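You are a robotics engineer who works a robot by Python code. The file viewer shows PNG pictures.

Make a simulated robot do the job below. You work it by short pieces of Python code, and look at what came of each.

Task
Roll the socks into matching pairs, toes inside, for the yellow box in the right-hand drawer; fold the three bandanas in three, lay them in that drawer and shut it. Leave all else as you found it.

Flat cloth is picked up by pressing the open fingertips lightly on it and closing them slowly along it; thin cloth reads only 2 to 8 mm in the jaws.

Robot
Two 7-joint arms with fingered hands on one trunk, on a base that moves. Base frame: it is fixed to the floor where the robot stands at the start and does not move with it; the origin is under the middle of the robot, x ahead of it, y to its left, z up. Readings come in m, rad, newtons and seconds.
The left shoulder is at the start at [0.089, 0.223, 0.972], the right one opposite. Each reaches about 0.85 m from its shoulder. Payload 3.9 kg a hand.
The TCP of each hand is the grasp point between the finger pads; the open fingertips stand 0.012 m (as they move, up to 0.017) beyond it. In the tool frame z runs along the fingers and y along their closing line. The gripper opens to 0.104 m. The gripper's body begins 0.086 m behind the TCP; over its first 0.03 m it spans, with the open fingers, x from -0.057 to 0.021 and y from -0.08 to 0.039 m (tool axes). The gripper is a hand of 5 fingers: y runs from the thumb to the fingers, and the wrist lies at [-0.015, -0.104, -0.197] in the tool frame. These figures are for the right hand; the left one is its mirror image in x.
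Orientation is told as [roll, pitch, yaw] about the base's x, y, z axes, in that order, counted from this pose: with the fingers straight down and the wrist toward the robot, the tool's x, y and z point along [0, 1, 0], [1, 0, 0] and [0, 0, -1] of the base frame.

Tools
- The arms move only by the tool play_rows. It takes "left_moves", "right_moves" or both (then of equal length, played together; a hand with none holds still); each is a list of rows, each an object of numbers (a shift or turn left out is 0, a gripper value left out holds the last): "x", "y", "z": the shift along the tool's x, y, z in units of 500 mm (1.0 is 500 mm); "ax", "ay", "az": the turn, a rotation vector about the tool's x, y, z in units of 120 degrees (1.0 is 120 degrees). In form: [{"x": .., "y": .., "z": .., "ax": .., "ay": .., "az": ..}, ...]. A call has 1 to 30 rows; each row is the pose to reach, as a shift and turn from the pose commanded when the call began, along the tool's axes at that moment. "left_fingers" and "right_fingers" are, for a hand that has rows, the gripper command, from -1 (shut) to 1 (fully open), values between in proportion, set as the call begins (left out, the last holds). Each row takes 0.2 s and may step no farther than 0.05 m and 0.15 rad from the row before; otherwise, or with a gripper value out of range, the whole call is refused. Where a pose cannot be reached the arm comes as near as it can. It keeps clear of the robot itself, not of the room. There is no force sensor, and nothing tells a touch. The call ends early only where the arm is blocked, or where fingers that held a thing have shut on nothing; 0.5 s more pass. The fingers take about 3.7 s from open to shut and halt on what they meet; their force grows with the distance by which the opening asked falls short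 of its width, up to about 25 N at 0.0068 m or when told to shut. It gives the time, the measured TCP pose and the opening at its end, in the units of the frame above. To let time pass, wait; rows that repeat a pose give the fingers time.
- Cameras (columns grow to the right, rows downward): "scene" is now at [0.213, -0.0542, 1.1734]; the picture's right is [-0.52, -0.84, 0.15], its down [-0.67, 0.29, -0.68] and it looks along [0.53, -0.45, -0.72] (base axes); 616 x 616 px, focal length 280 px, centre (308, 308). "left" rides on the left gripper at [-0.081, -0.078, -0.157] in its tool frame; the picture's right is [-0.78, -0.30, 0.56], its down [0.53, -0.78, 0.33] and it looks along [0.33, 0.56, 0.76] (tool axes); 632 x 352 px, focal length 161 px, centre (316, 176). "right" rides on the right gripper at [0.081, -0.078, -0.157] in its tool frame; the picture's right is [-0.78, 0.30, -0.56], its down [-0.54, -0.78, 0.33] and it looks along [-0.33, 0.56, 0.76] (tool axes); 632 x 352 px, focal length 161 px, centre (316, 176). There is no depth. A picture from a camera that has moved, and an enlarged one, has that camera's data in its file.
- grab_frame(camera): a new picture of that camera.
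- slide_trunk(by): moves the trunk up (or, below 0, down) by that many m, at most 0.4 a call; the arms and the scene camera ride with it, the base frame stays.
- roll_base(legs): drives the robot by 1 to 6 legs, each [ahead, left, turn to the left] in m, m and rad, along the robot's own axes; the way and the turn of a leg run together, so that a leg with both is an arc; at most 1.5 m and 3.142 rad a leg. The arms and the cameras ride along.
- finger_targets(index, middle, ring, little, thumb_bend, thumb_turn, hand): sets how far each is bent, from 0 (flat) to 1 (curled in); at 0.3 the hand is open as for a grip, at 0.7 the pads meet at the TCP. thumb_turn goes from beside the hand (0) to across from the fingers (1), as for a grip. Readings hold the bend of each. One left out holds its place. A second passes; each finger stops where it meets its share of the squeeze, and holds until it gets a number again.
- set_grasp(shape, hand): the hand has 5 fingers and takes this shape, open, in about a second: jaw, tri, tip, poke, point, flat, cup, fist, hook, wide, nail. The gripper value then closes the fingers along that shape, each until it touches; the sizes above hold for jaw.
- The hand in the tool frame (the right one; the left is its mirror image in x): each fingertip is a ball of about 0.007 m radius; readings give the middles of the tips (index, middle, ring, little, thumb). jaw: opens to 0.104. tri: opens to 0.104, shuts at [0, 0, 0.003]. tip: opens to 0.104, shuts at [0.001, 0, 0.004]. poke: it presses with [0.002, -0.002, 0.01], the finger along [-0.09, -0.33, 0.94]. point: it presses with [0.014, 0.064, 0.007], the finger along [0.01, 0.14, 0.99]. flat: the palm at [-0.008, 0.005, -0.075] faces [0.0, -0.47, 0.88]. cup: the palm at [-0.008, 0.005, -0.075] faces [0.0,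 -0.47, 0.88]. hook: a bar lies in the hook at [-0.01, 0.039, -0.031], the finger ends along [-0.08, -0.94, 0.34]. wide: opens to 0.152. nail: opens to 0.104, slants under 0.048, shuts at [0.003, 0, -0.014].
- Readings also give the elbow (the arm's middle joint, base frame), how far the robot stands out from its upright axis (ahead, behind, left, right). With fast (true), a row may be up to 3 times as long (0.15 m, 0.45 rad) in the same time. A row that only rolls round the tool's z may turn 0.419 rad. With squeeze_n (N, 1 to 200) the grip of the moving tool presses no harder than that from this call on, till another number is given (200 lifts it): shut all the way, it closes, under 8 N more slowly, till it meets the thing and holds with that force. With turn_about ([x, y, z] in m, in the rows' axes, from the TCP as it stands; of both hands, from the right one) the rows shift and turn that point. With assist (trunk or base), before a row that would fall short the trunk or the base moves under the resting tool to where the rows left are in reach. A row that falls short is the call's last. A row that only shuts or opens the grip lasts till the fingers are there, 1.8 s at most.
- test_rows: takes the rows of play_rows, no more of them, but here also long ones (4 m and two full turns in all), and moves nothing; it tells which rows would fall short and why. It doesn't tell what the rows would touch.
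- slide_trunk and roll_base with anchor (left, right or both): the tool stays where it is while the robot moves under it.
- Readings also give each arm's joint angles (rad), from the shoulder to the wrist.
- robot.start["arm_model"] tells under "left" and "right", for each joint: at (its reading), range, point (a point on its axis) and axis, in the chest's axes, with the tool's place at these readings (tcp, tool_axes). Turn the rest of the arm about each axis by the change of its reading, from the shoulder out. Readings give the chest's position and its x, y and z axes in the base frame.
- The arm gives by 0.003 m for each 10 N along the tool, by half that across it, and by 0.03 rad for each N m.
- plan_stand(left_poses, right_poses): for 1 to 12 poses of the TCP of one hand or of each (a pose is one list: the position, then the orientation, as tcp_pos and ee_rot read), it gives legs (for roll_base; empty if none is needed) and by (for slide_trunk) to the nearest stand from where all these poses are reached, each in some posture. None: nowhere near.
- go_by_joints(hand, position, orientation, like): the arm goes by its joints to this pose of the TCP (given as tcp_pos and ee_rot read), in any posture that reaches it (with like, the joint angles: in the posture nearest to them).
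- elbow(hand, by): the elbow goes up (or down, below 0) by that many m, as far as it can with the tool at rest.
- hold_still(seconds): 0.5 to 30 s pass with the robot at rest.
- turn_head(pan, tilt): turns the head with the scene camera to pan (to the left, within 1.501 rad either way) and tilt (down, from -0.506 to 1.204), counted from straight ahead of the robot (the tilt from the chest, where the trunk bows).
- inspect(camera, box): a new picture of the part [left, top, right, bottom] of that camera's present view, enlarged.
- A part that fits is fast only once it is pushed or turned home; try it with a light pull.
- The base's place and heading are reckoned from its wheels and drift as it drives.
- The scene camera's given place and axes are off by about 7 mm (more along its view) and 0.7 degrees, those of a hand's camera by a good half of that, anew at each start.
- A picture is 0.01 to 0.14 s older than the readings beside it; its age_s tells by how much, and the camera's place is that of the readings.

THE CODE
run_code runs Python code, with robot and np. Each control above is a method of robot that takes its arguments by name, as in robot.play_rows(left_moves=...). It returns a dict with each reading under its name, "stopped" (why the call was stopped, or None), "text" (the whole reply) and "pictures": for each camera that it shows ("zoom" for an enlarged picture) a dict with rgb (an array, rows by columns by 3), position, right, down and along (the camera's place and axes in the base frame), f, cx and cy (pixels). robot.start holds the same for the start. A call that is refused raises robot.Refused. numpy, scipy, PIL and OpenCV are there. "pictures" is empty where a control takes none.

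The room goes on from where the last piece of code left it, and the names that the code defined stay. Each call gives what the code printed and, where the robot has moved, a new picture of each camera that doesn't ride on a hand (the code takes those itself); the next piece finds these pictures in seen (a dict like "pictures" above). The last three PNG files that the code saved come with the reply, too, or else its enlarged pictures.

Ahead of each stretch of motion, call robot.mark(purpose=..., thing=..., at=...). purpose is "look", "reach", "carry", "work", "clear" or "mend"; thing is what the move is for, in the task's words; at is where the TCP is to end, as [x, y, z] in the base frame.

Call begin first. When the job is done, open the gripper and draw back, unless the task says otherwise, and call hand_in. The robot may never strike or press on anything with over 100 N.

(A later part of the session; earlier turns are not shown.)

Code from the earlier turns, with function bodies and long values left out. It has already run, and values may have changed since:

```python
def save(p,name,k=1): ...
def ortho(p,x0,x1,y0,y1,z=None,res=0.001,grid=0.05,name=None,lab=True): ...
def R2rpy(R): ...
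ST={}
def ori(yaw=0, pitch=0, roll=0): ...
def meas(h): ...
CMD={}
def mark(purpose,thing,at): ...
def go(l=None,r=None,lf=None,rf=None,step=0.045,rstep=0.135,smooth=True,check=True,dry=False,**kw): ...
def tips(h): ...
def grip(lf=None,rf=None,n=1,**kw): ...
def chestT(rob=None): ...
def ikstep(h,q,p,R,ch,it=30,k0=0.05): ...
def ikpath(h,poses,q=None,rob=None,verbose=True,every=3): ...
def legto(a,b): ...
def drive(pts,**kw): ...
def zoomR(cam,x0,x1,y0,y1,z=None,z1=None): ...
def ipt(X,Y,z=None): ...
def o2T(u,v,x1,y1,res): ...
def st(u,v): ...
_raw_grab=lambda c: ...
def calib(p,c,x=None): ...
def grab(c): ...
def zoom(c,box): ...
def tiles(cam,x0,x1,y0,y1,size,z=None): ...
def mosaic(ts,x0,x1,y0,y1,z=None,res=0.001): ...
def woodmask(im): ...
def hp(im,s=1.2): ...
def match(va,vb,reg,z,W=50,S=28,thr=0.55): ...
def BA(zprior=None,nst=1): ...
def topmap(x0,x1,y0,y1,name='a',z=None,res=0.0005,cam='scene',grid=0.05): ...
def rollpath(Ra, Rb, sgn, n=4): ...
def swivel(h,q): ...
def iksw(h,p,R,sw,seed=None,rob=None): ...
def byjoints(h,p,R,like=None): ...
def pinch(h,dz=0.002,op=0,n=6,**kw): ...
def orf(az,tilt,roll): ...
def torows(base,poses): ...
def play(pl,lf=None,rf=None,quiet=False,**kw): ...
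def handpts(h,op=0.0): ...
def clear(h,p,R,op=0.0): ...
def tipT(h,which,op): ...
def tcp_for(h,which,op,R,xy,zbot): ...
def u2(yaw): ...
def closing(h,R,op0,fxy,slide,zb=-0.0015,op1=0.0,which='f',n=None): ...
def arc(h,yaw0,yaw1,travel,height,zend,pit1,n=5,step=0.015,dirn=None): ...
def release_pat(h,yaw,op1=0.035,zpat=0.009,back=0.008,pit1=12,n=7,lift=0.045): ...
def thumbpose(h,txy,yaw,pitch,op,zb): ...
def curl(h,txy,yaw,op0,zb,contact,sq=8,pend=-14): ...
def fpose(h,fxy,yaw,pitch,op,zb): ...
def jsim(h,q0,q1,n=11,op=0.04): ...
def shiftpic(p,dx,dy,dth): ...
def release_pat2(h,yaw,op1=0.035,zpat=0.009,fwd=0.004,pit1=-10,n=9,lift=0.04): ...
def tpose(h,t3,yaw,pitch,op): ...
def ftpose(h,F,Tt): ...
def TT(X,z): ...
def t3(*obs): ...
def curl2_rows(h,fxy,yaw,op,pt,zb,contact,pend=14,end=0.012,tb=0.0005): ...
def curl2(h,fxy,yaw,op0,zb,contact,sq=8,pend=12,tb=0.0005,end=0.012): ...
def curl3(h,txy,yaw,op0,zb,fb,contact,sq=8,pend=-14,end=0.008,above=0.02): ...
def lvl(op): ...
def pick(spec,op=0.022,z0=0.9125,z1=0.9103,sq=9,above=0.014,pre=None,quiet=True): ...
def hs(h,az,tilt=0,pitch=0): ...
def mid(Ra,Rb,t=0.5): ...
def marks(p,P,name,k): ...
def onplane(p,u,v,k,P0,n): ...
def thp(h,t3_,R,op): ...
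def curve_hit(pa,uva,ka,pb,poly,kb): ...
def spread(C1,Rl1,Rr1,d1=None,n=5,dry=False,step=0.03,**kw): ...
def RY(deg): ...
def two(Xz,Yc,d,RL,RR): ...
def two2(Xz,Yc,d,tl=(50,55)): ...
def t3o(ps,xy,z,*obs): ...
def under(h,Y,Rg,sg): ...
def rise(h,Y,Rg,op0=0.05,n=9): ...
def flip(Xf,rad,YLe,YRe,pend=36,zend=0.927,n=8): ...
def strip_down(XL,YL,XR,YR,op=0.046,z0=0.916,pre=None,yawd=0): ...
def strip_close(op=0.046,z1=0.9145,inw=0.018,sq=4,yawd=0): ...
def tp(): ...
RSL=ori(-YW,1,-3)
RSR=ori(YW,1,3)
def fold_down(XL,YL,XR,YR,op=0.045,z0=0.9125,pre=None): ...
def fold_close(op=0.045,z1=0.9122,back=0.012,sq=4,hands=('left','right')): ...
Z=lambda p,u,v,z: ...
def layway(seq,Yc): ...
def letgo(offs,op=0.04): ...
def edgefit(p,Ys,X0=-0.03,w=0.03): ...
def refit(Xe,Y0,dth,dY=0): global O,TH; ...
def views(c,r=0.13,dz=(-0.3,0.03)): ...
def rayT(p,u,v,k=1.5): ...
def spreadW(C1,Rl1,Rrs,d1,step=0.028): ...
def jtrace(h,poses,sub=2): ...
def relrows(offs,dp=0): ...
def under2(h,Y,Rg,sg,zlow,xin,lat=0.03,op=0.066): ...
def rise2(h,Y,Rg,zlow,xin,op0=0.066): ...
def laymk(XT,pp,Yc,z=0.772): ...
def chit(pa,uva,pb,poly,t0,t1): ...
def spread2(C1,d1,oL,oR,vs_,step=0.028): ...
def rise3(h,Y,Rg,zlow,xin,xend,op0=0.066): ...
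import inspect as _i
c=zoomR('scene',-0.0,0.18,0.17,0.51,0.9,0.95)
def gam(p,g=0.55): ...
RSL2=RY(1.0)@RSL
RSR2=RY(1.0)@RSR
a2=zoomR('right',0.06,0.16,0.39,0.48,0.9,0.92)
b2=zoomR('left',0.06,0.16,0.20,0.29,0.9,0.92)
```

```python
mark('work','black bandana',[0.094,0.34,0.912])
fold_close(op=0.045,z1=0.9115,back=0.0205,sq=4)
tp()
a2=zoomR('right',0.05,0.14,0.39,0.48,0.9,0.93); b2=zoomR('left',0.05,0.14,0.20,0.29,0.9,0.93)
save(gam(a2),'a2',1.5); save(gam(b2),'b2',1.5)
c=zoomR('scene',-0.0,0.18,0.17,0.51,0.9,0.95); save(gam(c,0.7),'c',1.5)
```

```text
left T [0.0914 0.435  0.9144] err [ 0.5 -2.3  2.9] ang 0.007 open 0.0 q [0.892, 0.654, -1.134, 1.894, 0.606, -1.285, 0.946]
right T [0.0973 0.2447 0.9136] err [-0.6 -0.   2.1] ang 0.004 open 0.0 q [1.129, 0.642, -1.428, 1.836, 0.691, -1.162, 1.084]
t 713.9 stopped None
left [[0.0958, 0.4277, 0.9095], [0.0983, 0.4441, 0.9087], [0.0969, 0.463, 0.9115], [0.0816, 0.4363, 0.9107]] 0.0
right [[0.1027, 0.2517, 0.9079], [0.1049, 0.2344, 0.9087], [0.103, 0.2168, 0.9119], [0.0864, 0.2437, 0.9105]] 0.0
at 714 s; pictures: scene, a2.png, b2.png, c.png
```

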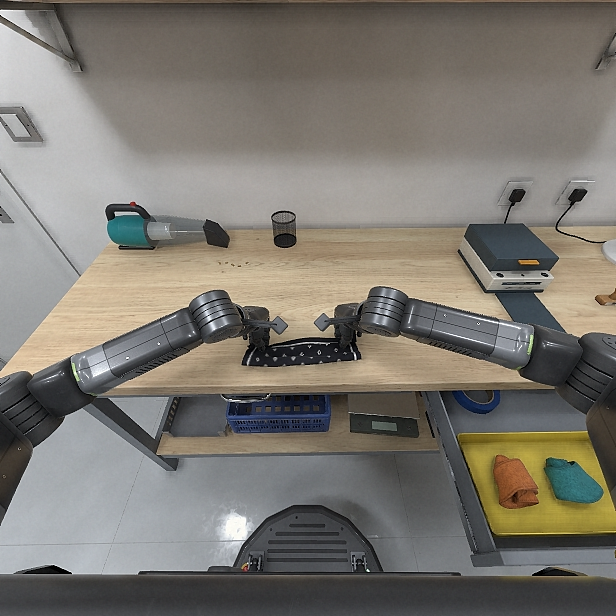

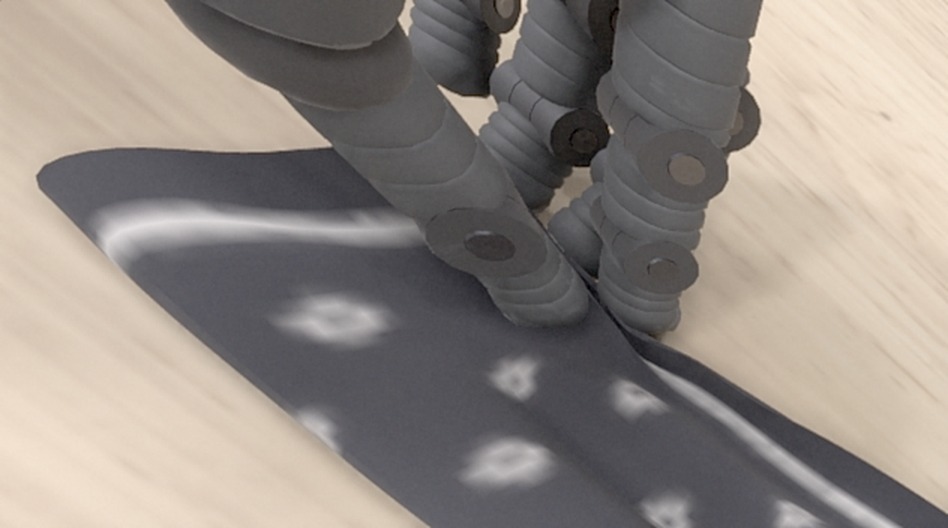

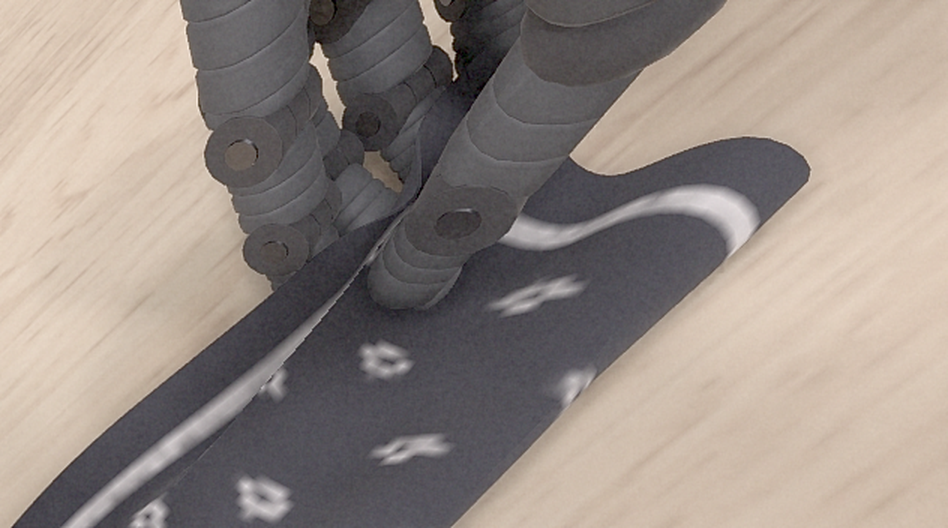

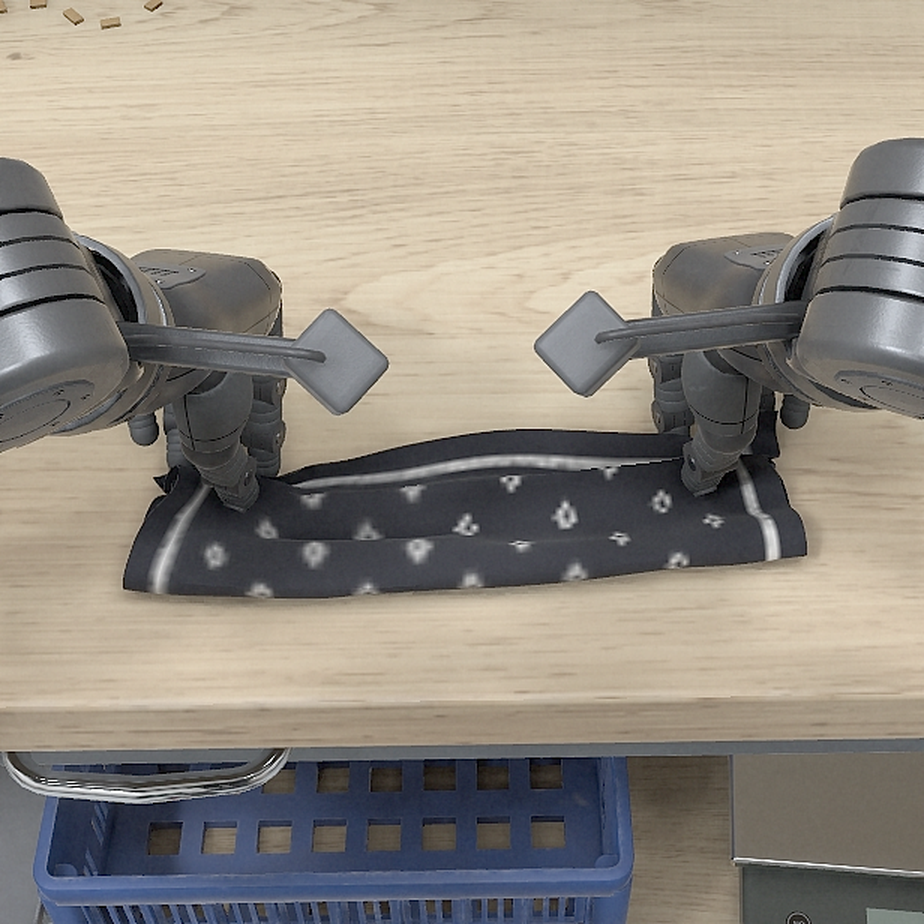

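```python
mark('carry','black bandana',[0.088,0.34,0.94])
play(relrows([(0,0,0.005),(-0.002,0,0.013),(-0.005,0,0.025)]))
tp()
a2=zoomR('right',0.03,0.14,0.38,0.49,0.9,0.95); b2=zoomR('left',0.03,0.14,0.19,0.30,0.9,0.95)
save(gam(a2),'a2',1.5); save(gam(b2),'b2',1.5)
c=zoomR('scene',-0.0,0.18,0.17,0.51,0.9,0.95); save(gam(c,0.7),'c',1.5)
```

```text
left T [0.085  0.4359 0.9368] err [-1.  -1.4  0.3] ang 0.003 open 0.0 q [0.92, 0.667, -1.112, 1.946, 0.644, -1.346, 0.951]
right T [0.0922 0.2431 0.9368] err [-0.8 -1.6  0.3] ang 0.004 open 0.0 q [1.161, 0.66, -1.403, 1.888, 0.728, -1.215, 1.086]
t 715.1 stopped None
left [[0.0881, 0.429, 0.9318], [0.0933, 0.4449, 0.931], [0.0904, 0.464, 0.9339], [0.0756, 0.4378, 0.9328]] 0.0
right [[0.0962, 0.2521, 0.9319], [0.0978, 0.2332, 0.9328], [0.0978, 0.2152, 0.9352], [0.0852, 0.2429, 0.9339]] 0.0
at 715 s; pictures: scene, a2.png, b2.png, c.png
```

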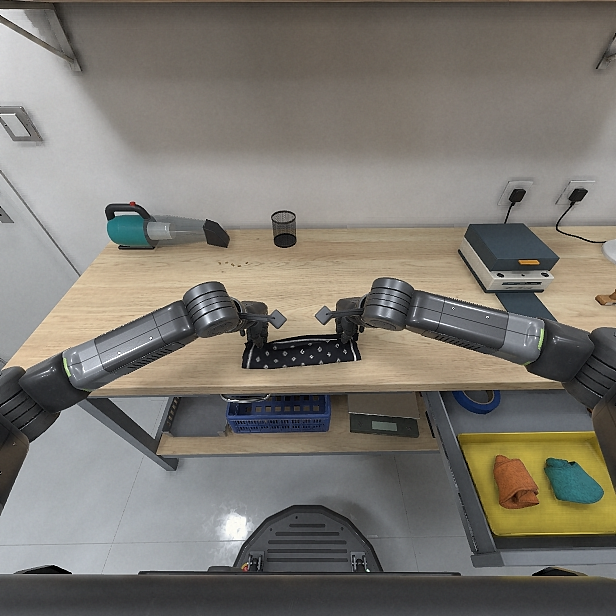

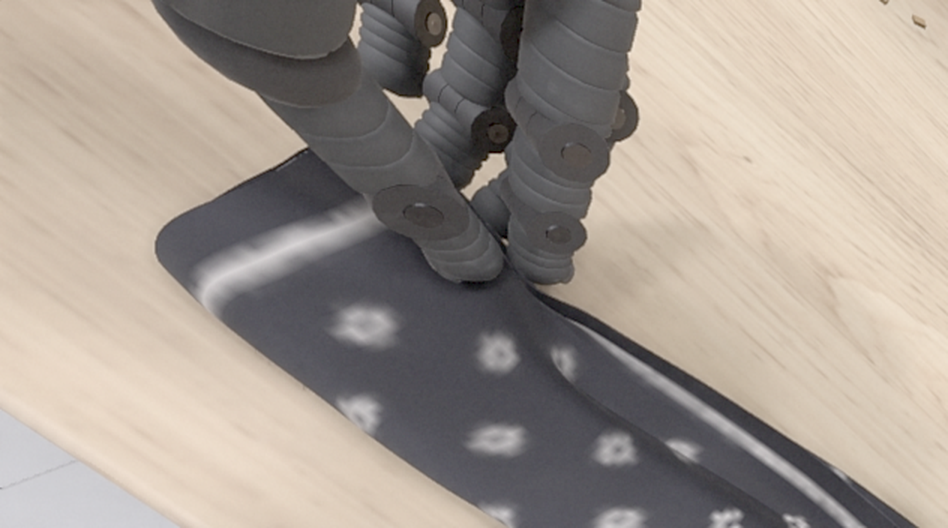

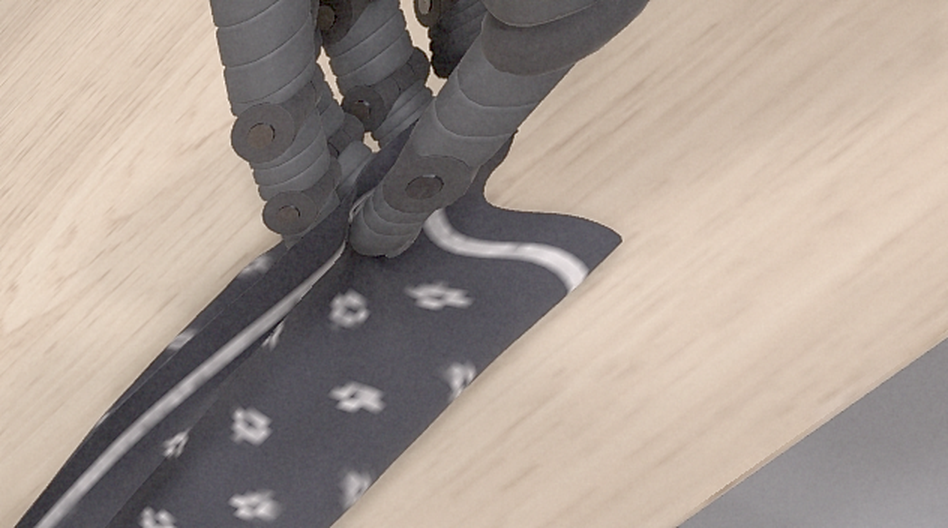

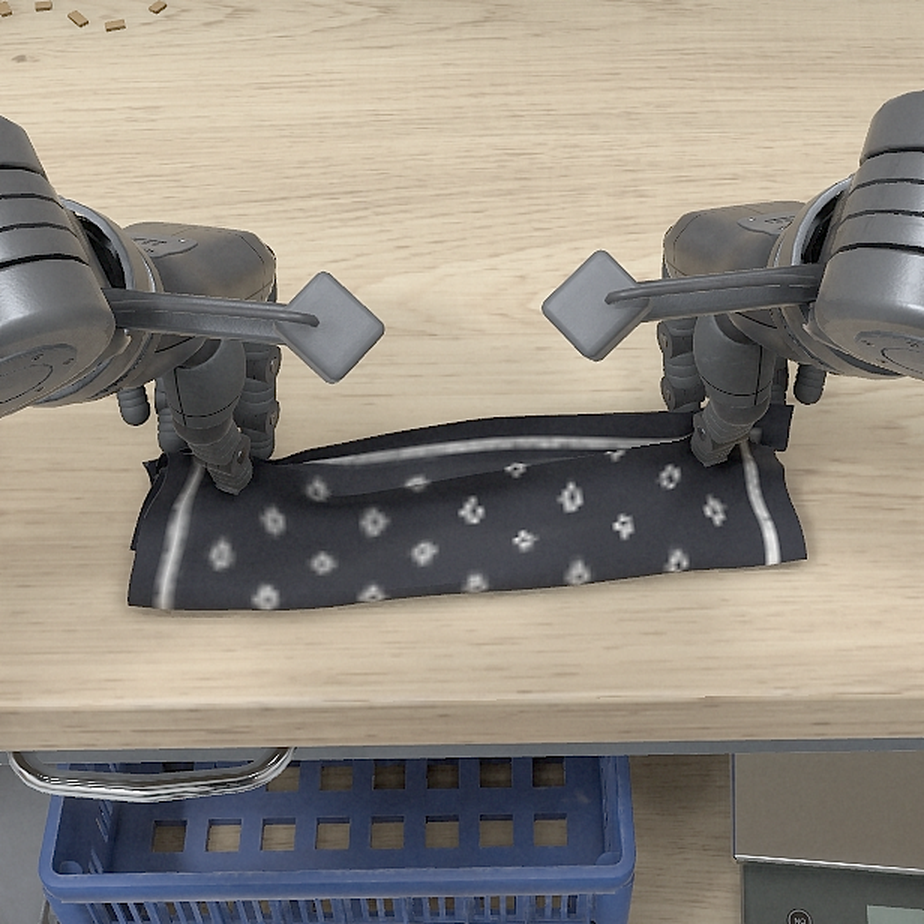

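```python
mark('carry','black bandana',[0.075,0.34,0.975])
play(relrows([(-0.004,0,0.012),(-0.009,0,0.026),(-0.014,0,0.04)]))
a2=zoomR('right',0.02,0.13,0.36,0.50,0.9,0.98); b2=zoomR('left',0.02,0.13,0.18,0.32,0.9,0.98)
save(gam(a2),'a2',1.5); save(gam(b2),'b2',1.5)
c=zoomR('scene',-0.0,0.16,0.17,0.51,0.9,0.98); save(gam(c,0.7),'c',1.5)
```

```text
left T [0.0712 0.4363 0.9762] err [-0.8 -1.  -0.3] ang 0.003 open 0.0 q [0.984, 0.686, -1.089, 2.037, 0.714, -1.443, 0.984]
right T [0.0789 0.244  0.9767] err [-0.1 -0.7  0.2] ang 0.004 open 0.0 q [1.23, 0.681, -1.379, 1.977, 0.799, -1.3, 1.108]
t 716.3 stopped None
at 716 s; pictures: scene, a2.png, b2.png, c.png
```

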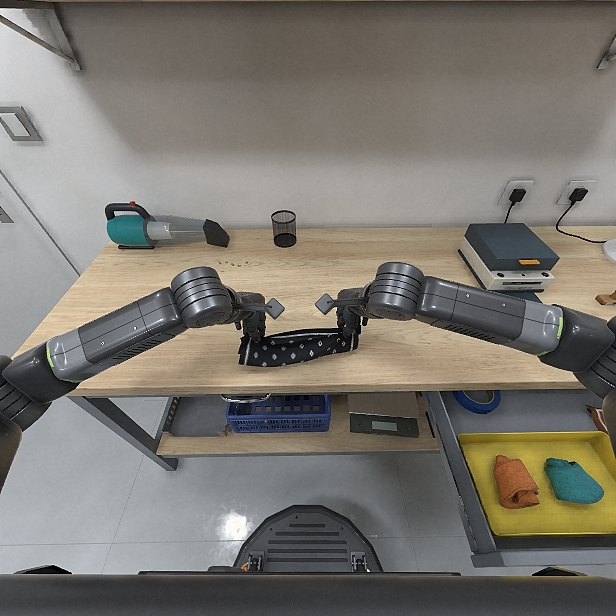

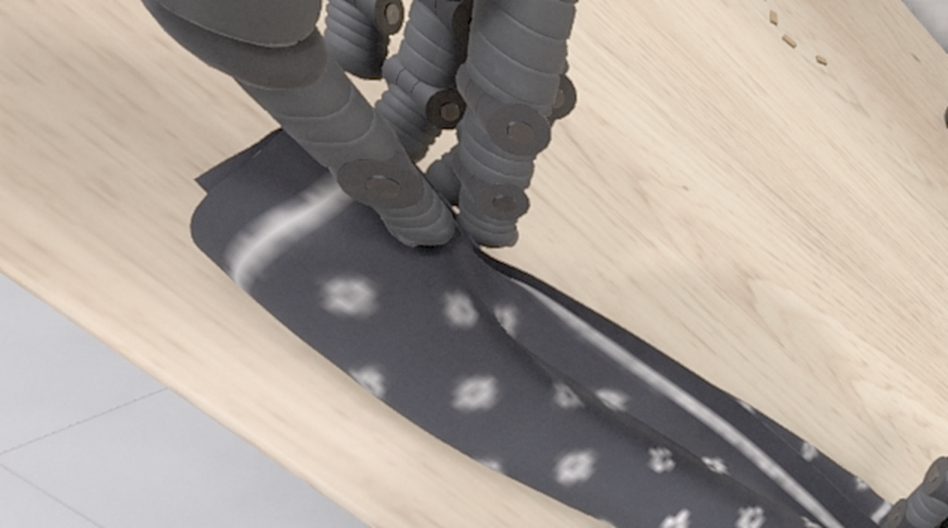

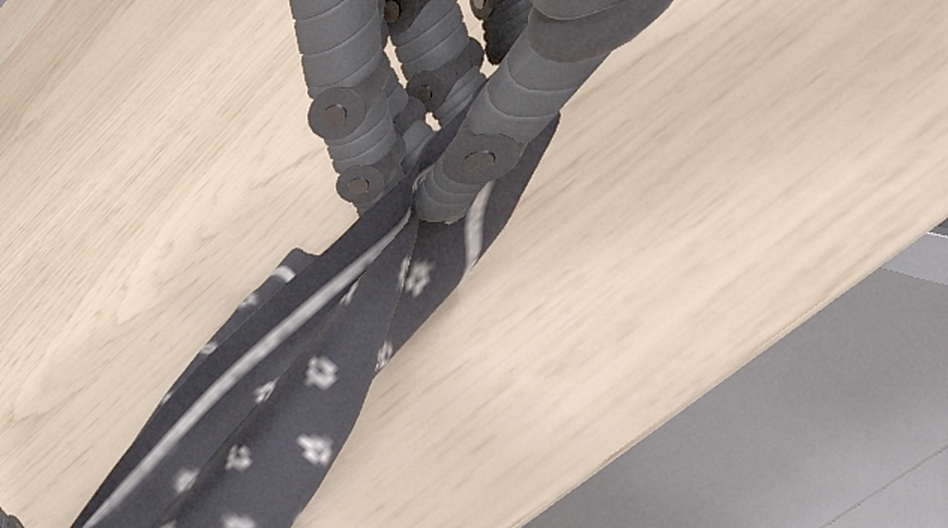

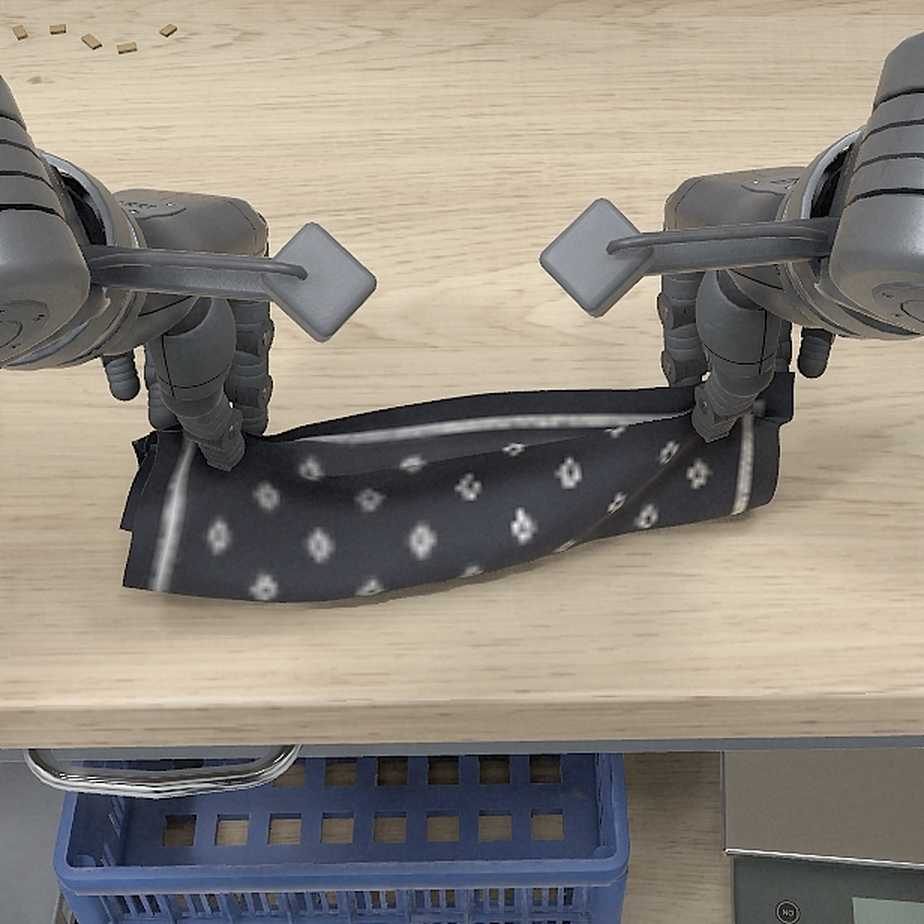

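```python
for z in (0.903,0.92,0.94): print(z,Z(b2,300,252,z),Z(b2,205,345,z),Z(b2,165,400,z),Z(b2,558,115,z))
pl_=grab('left'); pr_=grab('right'); save(gam(pl_,0.7),'l',2); save(gam(pr_,0.7),'r',2)
d=zoomR('scene',0.04,0.14,0.18,0.30,0.9,0.98); save(gam(d,0.55),'c',1.5)
```

```text
0.903 [0.141 0.23  0.903] [0.138 0.295 0.903] [0.129 0.331 0.903] [0.102 0.132 0.903]
0.92 [0.129 0.241 0.92 ] [0.127 0.302 0.92 ] [0.118 0.335 0.92 ] [0.094 0.15  0.92 ]
0.94 [0.116 0.254 0.94 ] [0.114 0.309 0.94 ] [0.106 0.339 0.94 ] [0.084 0.171 0.94 ]
at 716 s; pictures: l.png, r.png, c.png
```

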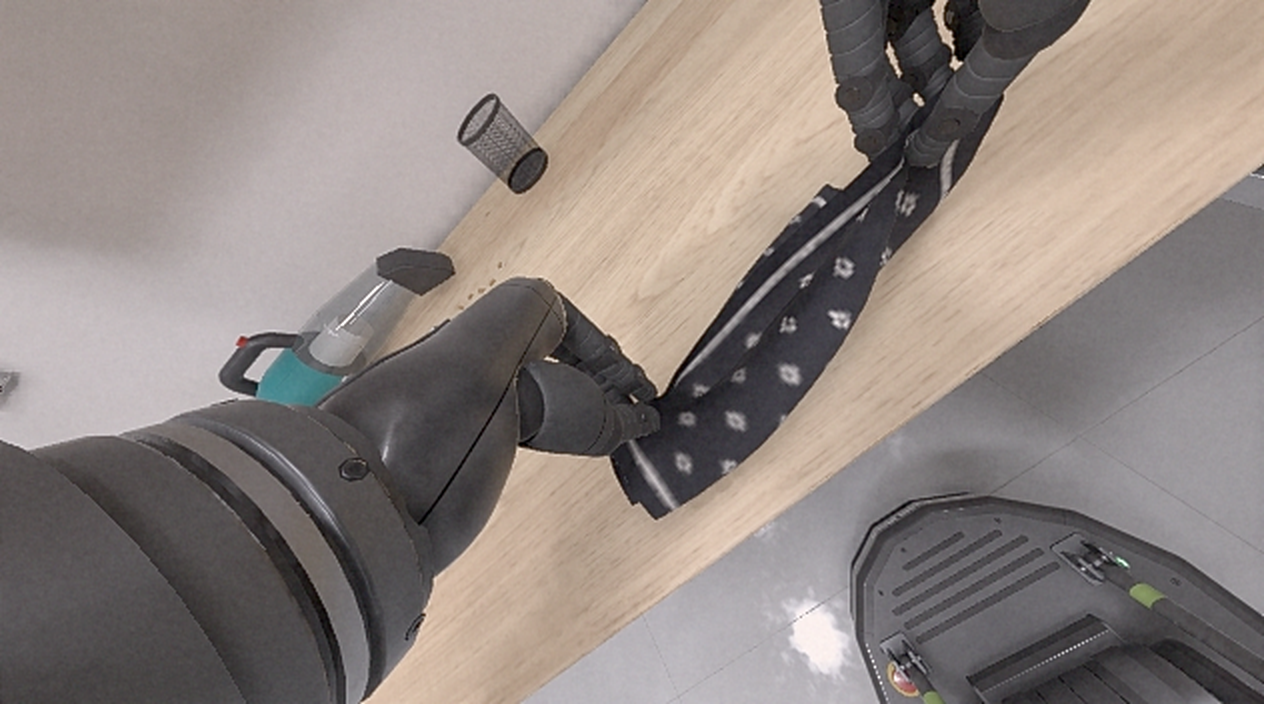

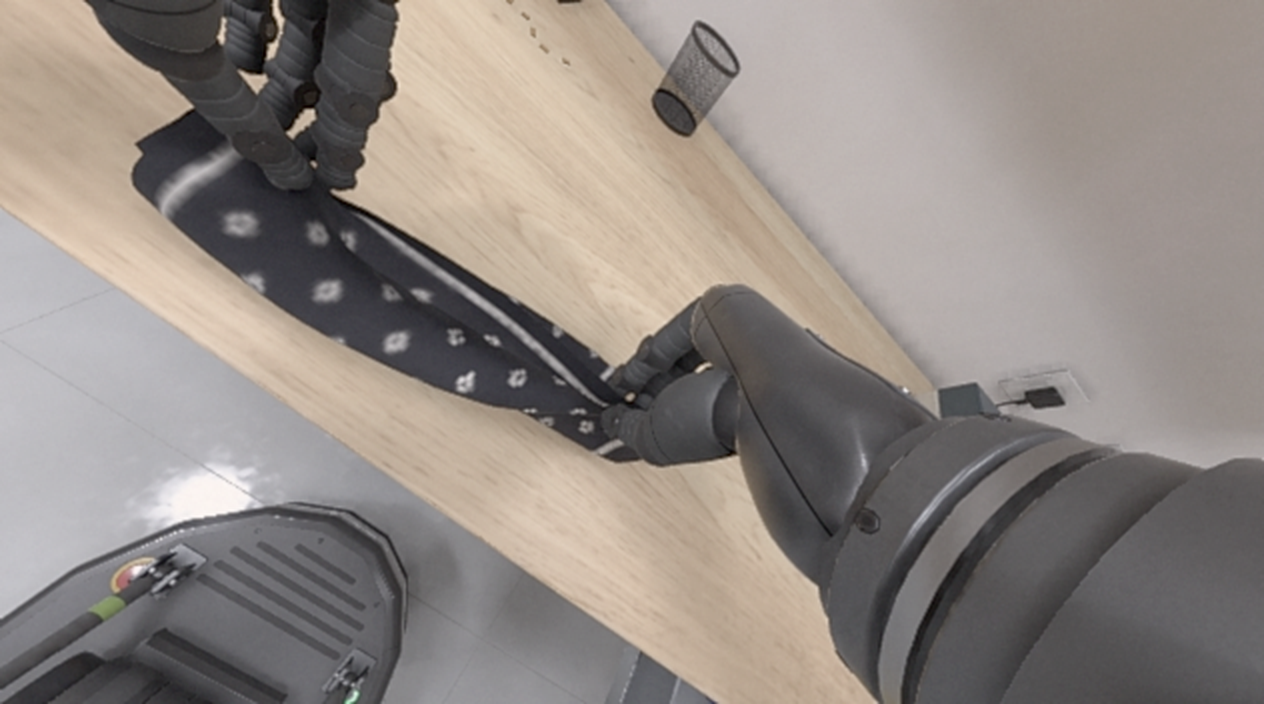

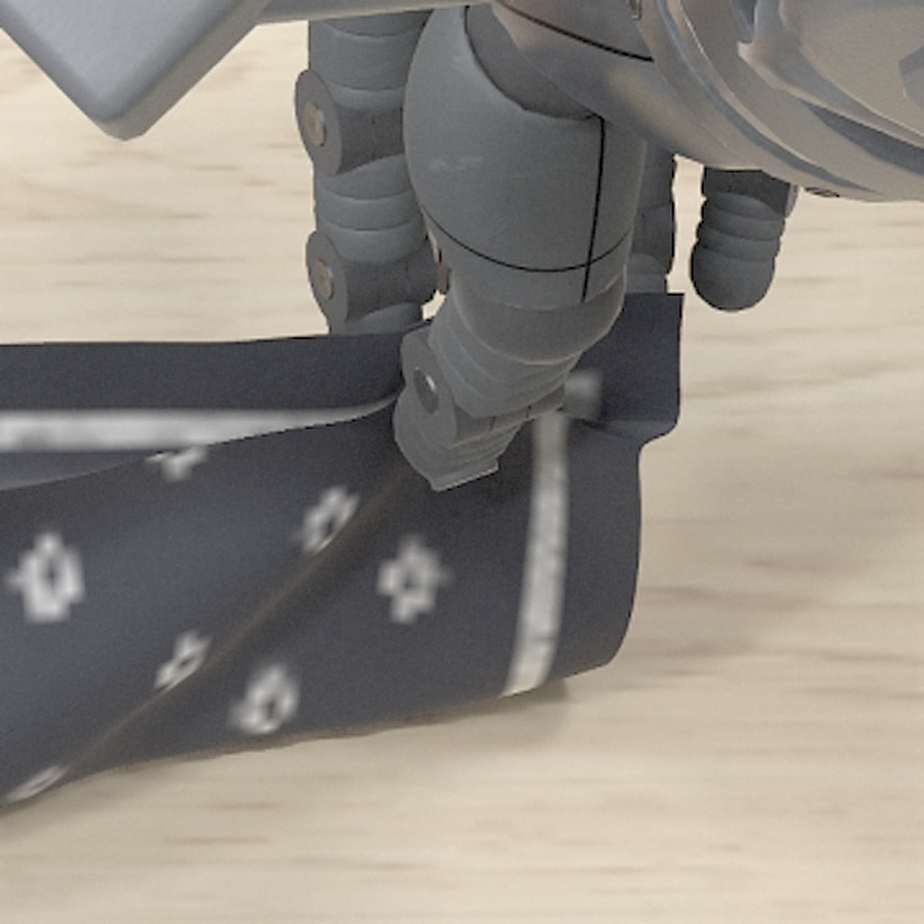

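```python
mark('mend','black bandana',[0.122,0.244,0.922])
RSR3=RY(-2.5)@RSR2
go(l=[([0.084,0.437,0.955],RSL2,0.014),([0.095,0.437,0.936],RSL2,0.012),([0.10,0.437,0.926],RSL2,0.01)],
   r=[([0.098,0.244,0.955],RSR2,0.014),([0.114,0.244,0.934],RSR3,0.012),([0.122,0.244,0.922],RSR3,0.01)])
b2=zoomR('left',0.03,0.17,0.18,0.32,0.9,0.94); save(gam(b2),'b2',1.5)
c=zoomR('scene',-0.0,0.18,0.17,0.51,0.9,0.95); save(gam(c,0.7),'c',1.5)
```

```text
left T [0.0995 0.4356 0.926 ] err [-0.5 -1.4  0. ] ang 0.003 open 0.0 q [0.923, 0.648, -1.122, 1.881, 0.642, -1.304, 0.927]
right T [0.1209 0.243  0.9216] err [-1.1 -1.  -0.4] ang 0.003 open 0.0 q [1.143, 0.625, -1.41, 1.787, 0.679, -1.14, 1.052]
t 718.1 stopped None
at 718 s; pictures: scene, b2.png, c.png
```

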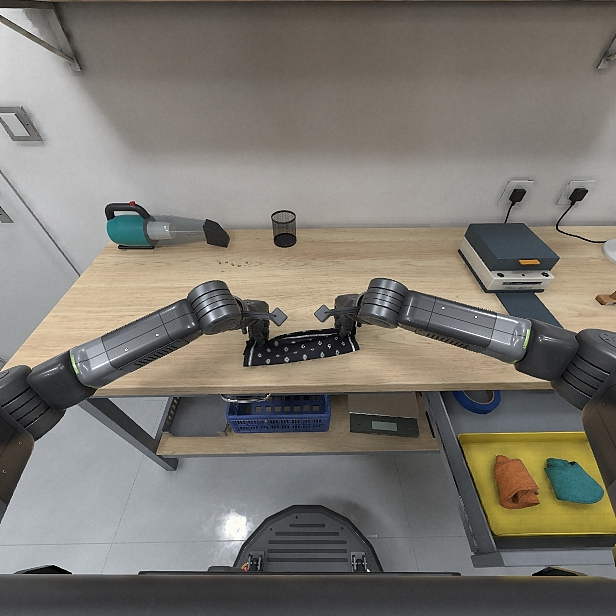

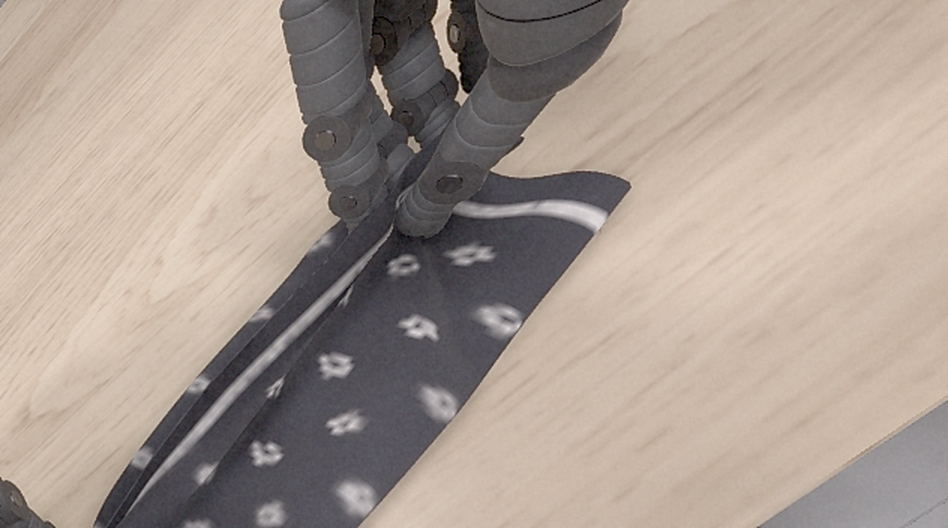

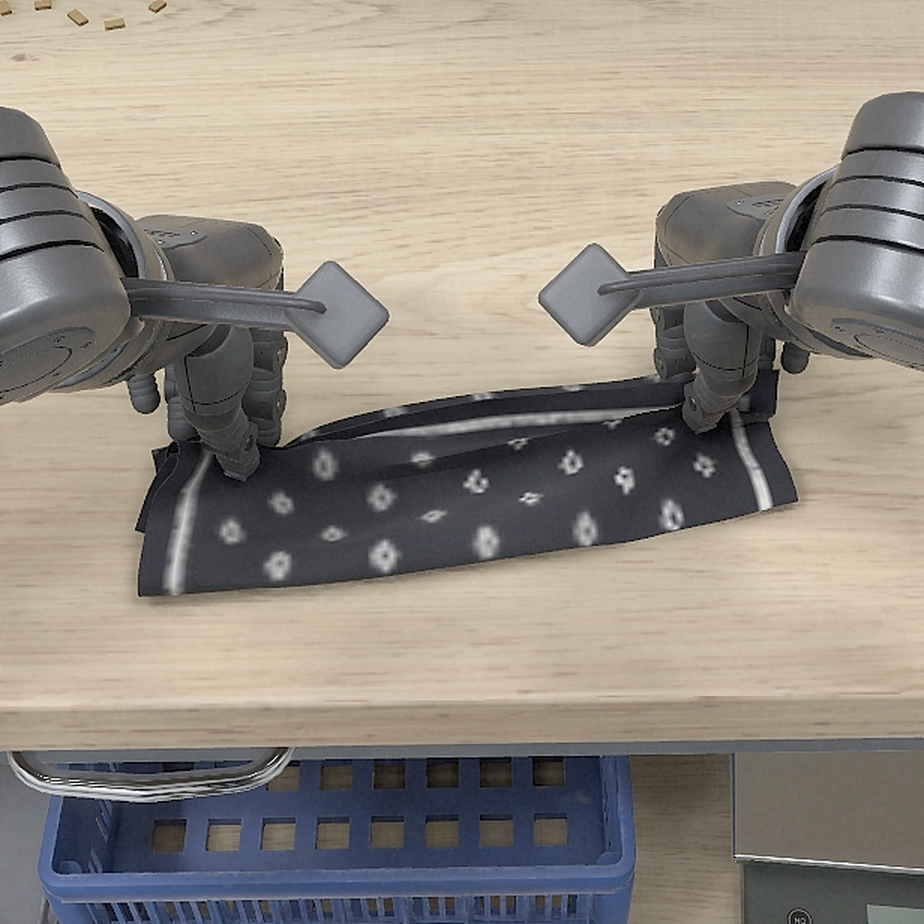

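```python
p,R=CMD['right']
play({'right':[(p+np.array([0.002*(i+1),0,0.0005*(i+1)]),R) for i in range(7)]},rf=0.045)
tp()
b2=zoomR('left',0.04,0.18,0.18,0.32,0.9,0.94); save(gam(b2),'b2',1.5)
c=zoomR('scene',-0.0,0.18,0.17,0.51,0.9,0.95); c['rgb']=gam(c,0.7); ortho(c,-0.02,0.20,0.17,0.52,z=0.903,res=0.0004,grid=0.02,name='o_s')
d=dict(b2); d['rgb']=gam(b2); ortho(d,0.04,0.19,0.16,0.36,z=0.903,res=0.00025,grid=0.02,name='o_l')
```

```text
right T [0.1351 0.2433 0.9257] err [-0.9 -0.7  0.2] ang 0.002 open 0.0422 q [1.157, 0.606, -1.401, 1.733, 0.705, -1.126, 1.018]
t 719.8 stopped None
left [[0.1024, 0.429, 0.921], [0.1076, 0.4449, 0.9202], [0.1047, 0.464, 0.9231], [0.0899, 0.4378, 0.922]] 0.0
right [[0.1619, 0.2555, 0.9225], [0.1671, 0.2386, 0.9211], [0.1699, 0.2227, 0.9252], [0.1046, 0.2371, 0.9222]] 0.0422
at 720 s; pictures: scene, b2.png, o_s.png, o_l.png
```

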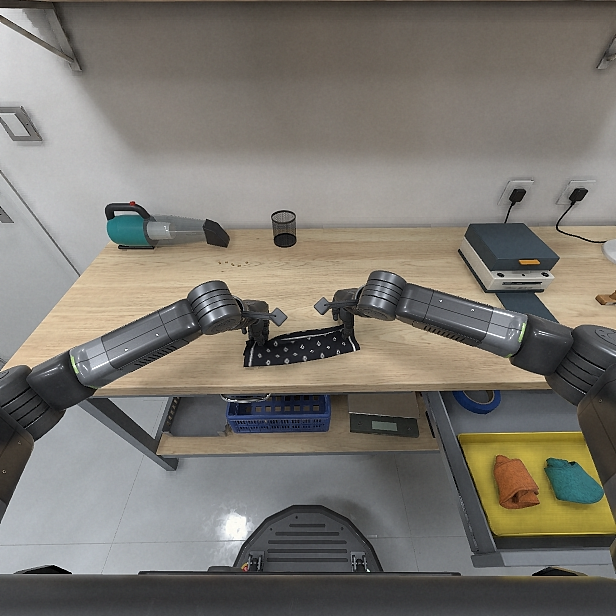

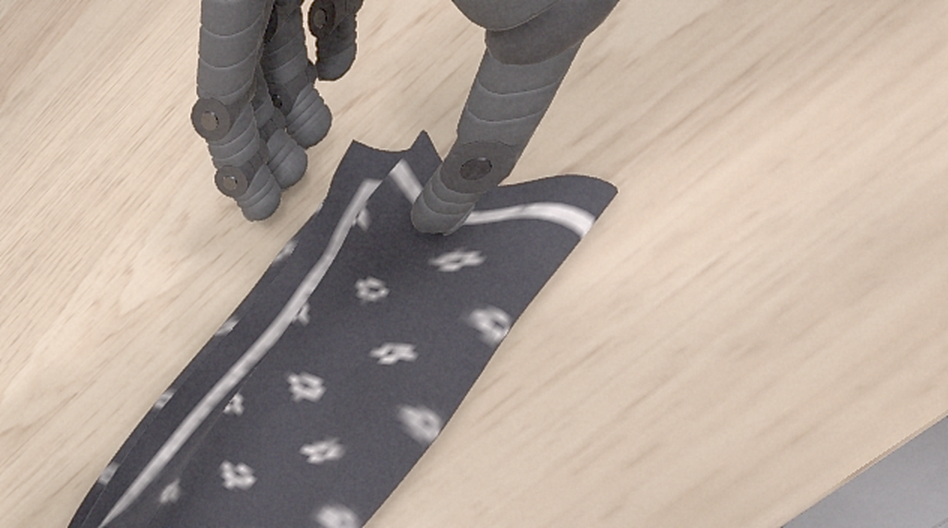

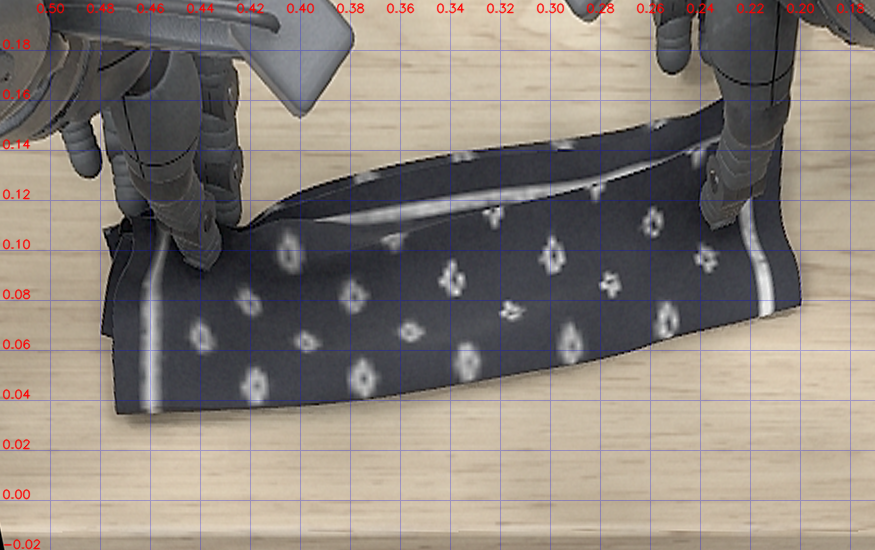

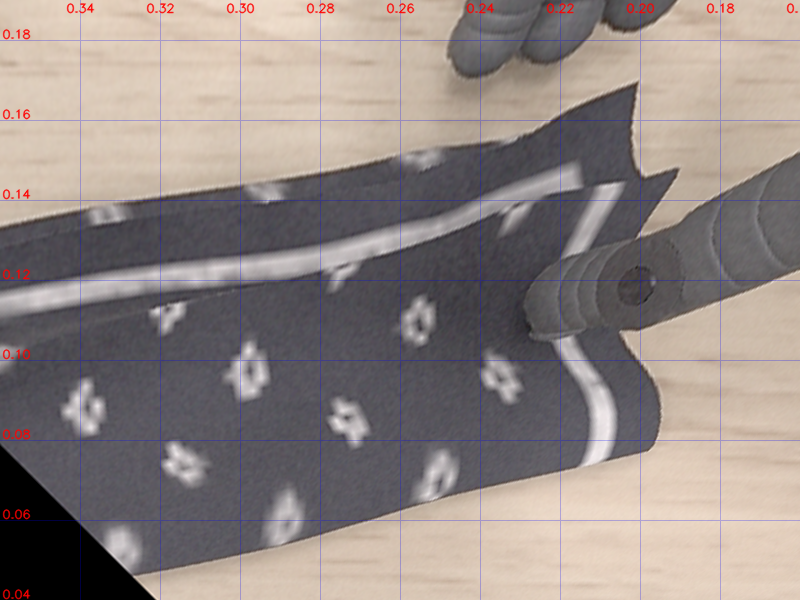

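```python
mark('reach','black bandana',[0.135,0.244,0.911])
p,R=CMD['right']
play({'right':[(np.array([0.1355,0.244,z]),R) for z in (0.918,0.913,0.911)]})
tp(); print(np.round(ST['right_fingertips'],4), R2rpy(meas('right')[1]) if False else '')
b2=zoomR('left',0.09,0.18,0.21,0.28,0.9,0.92); save(gam(b2),'b2',1.5)
d=zoomR('scene',0.08,0.18,0.19,0.29,0.9,0.93); save(gam(d,0.55),'c',1.2)
```

```text
right T [0.1352 0.243  0.9132] err [-0.3 -1.   2.2] ang 0.001 open 0.0424 q [1.145, 0.602, -1.424, 1.712, 0.688, -1.094, 1.026]
t 720.7 stopped None
left [[0.1021, 0.4291, 0.9212], [0.1074, 0.445, 0.9204], [0.1044, 0.4641, 0.9233], [0.0896, 0.438, 0.9222]] 0.0
right [[0.162, 0.2552, 0.91], [0.1672, 0.2383, 0.9086], [0.1701, 0.2224, 0.9127], [0.1048, 0.2366, 0.9097]] 0.0424
[[ 0.0062  0.0287  0.0037]
 [-0.0114  0.0303  0.0043]
 [-0.0274  0.0298 -0.0006]
 [-0.043   0.0323 -0.0115]
 [ 0.     -0.0311  0.0033]]
at 721 s; pictures: scene, b2.png, c.png
```

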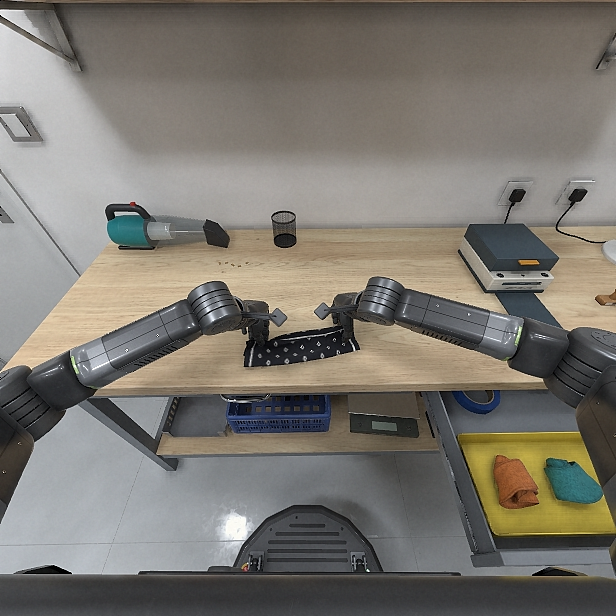

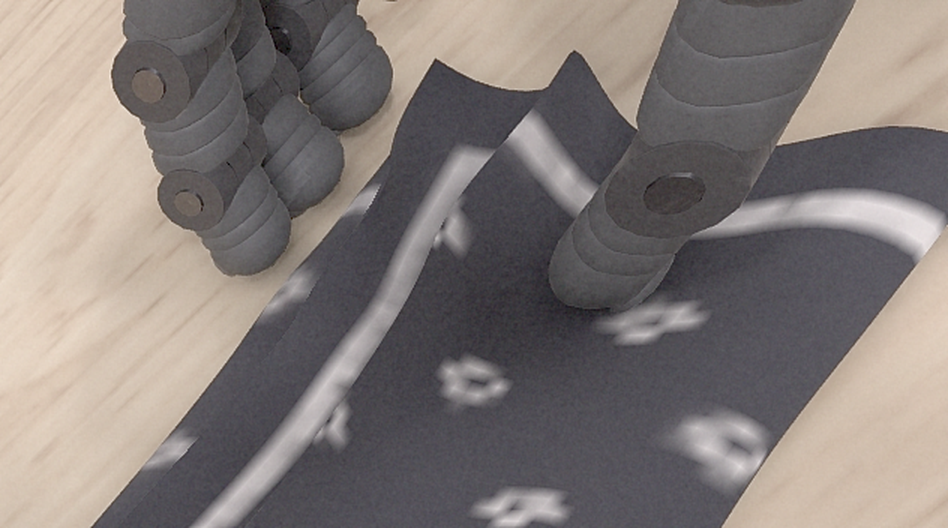

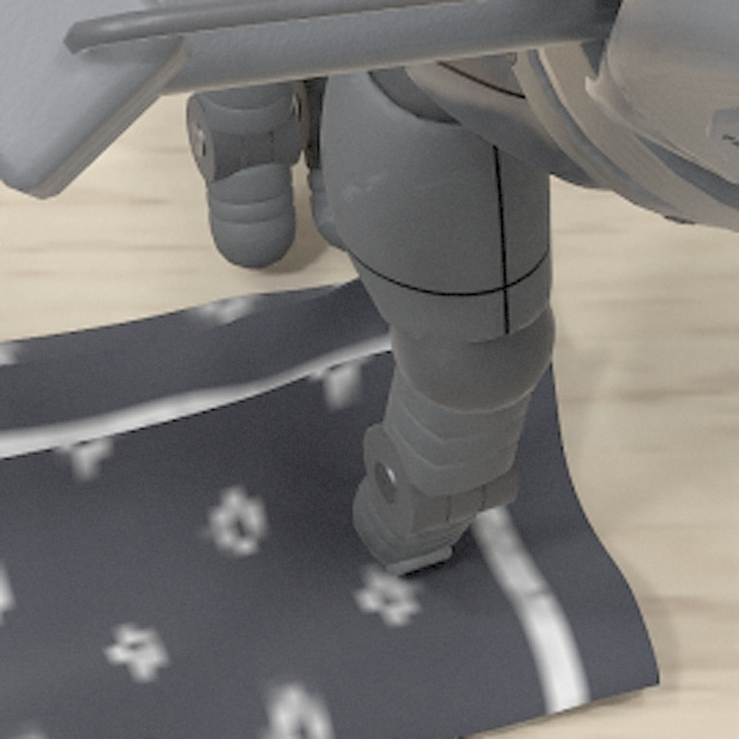

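```python
mark('work','black bandana',[0.115,0.24,0.911])
RSR4=RY(0.9)@RSR3
p,R=CMD['right']; d=R[:,1]*np.array([1,1,0]); d/=np.linalg.norm(d); P0=p.copy(); D0=d.copy()
rows=[]
for i in range(6):
    o=max(0.018,0.045-0.0056*(i+1)); rows.append((P0-D0*0.5*(0.045-o),RSR4))
play({'right':rows},rf=0.018,squeeze_n=4)
tp()
b2=zoomR('left',0.07,0.17,0.20,0.29,0.9,0.925); save(gam(b2),'b2',1.5)
d=zoomR('scene',0.06,0.17,0.18,0.29,0.9,0.93); save(gam(d,0.55),'c',1.2)
```

```text
right T [0.1221 0.2404 0.9117] err [-0.2 -0.8  0.7] ang 0.001 open 0.0212 q [1.134, 0.623, -1.422, 1.759, 0.688, -1.114, 1.042]
t 722.3 stopped None
left [[0.1024, 0.4291, 0.921], [0.1076, 0.445, 0.9202], [0.1047, 0.4641, 0.9231], [0.0898, 0.4379, 0.922]] 0.0
right [[0.1358, 0.2496, 0.9084], [0.1409, 0.233, 0.9081], [0.1414, 0.2169, 0.9091], [0.1091, 0.2383, 0.9109]] 0.0212
at 722 s; pictures: scene, b2.png, c.png
```

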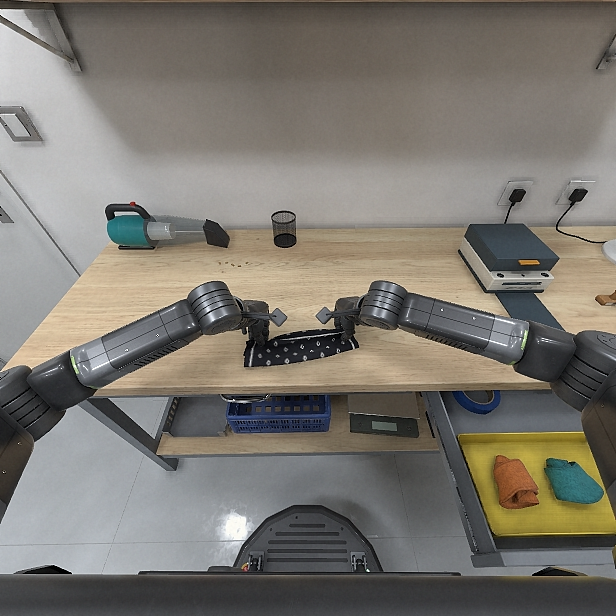

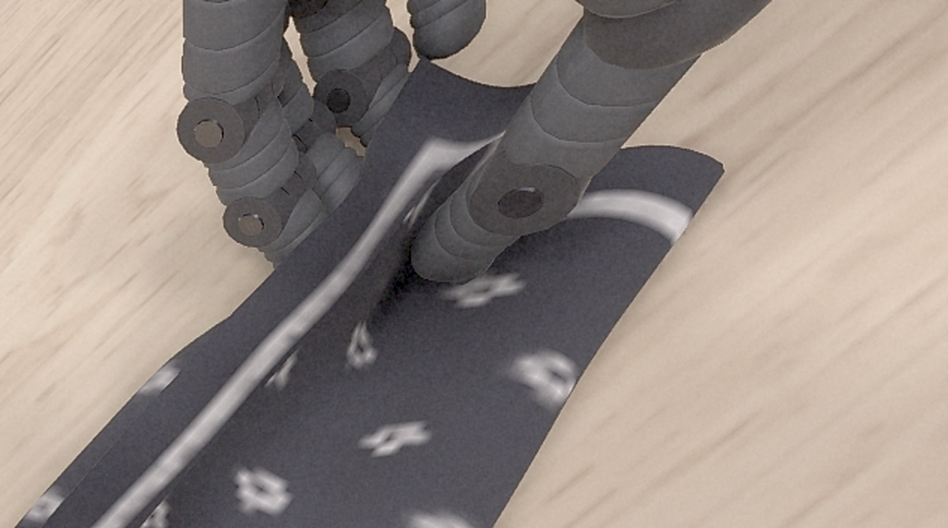

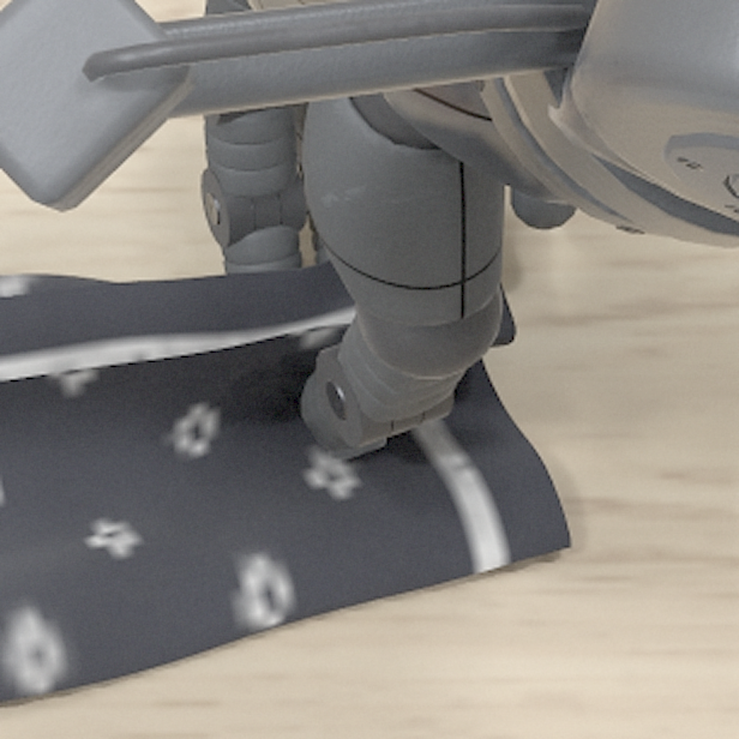

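```python
c=zoomR('scene',-0.0,0.18,0.17,0.51,0.9,0.95); c['rgb']=gam(c,0.7); ortho(c,-0.02,0.20,0.17,0.52,z=0.903,res=0.0004,grid=0.02,name='o_s')
e=zoomR('right',0.06,0.16,0.19,0.31,0.9,0.925); save(gam(e,0.5),'e',1.5)
b3=zoomR('left',0.11,0.16,0.22,0.30,0.9,0.92); save(gam(b3,0.45),'b2',1.5)
print(np.round(ST['right_fingertips'],4),ST['right_bend'])
```

```text
[[ 0.006   0.0154  0.0035]
 [-0.0113  0.0169  0.0029]
 [-0.0271  0.014   0.0012]
 [-0.0431  0.0151 -0.0118]
 [ 0.0006 -0.0131  0.0009]] [0.64, 0.63, 0.66, 0.66, 0.62, 1.0]
at 722 s; pictures: o_s.png, e.png, b2.png
```

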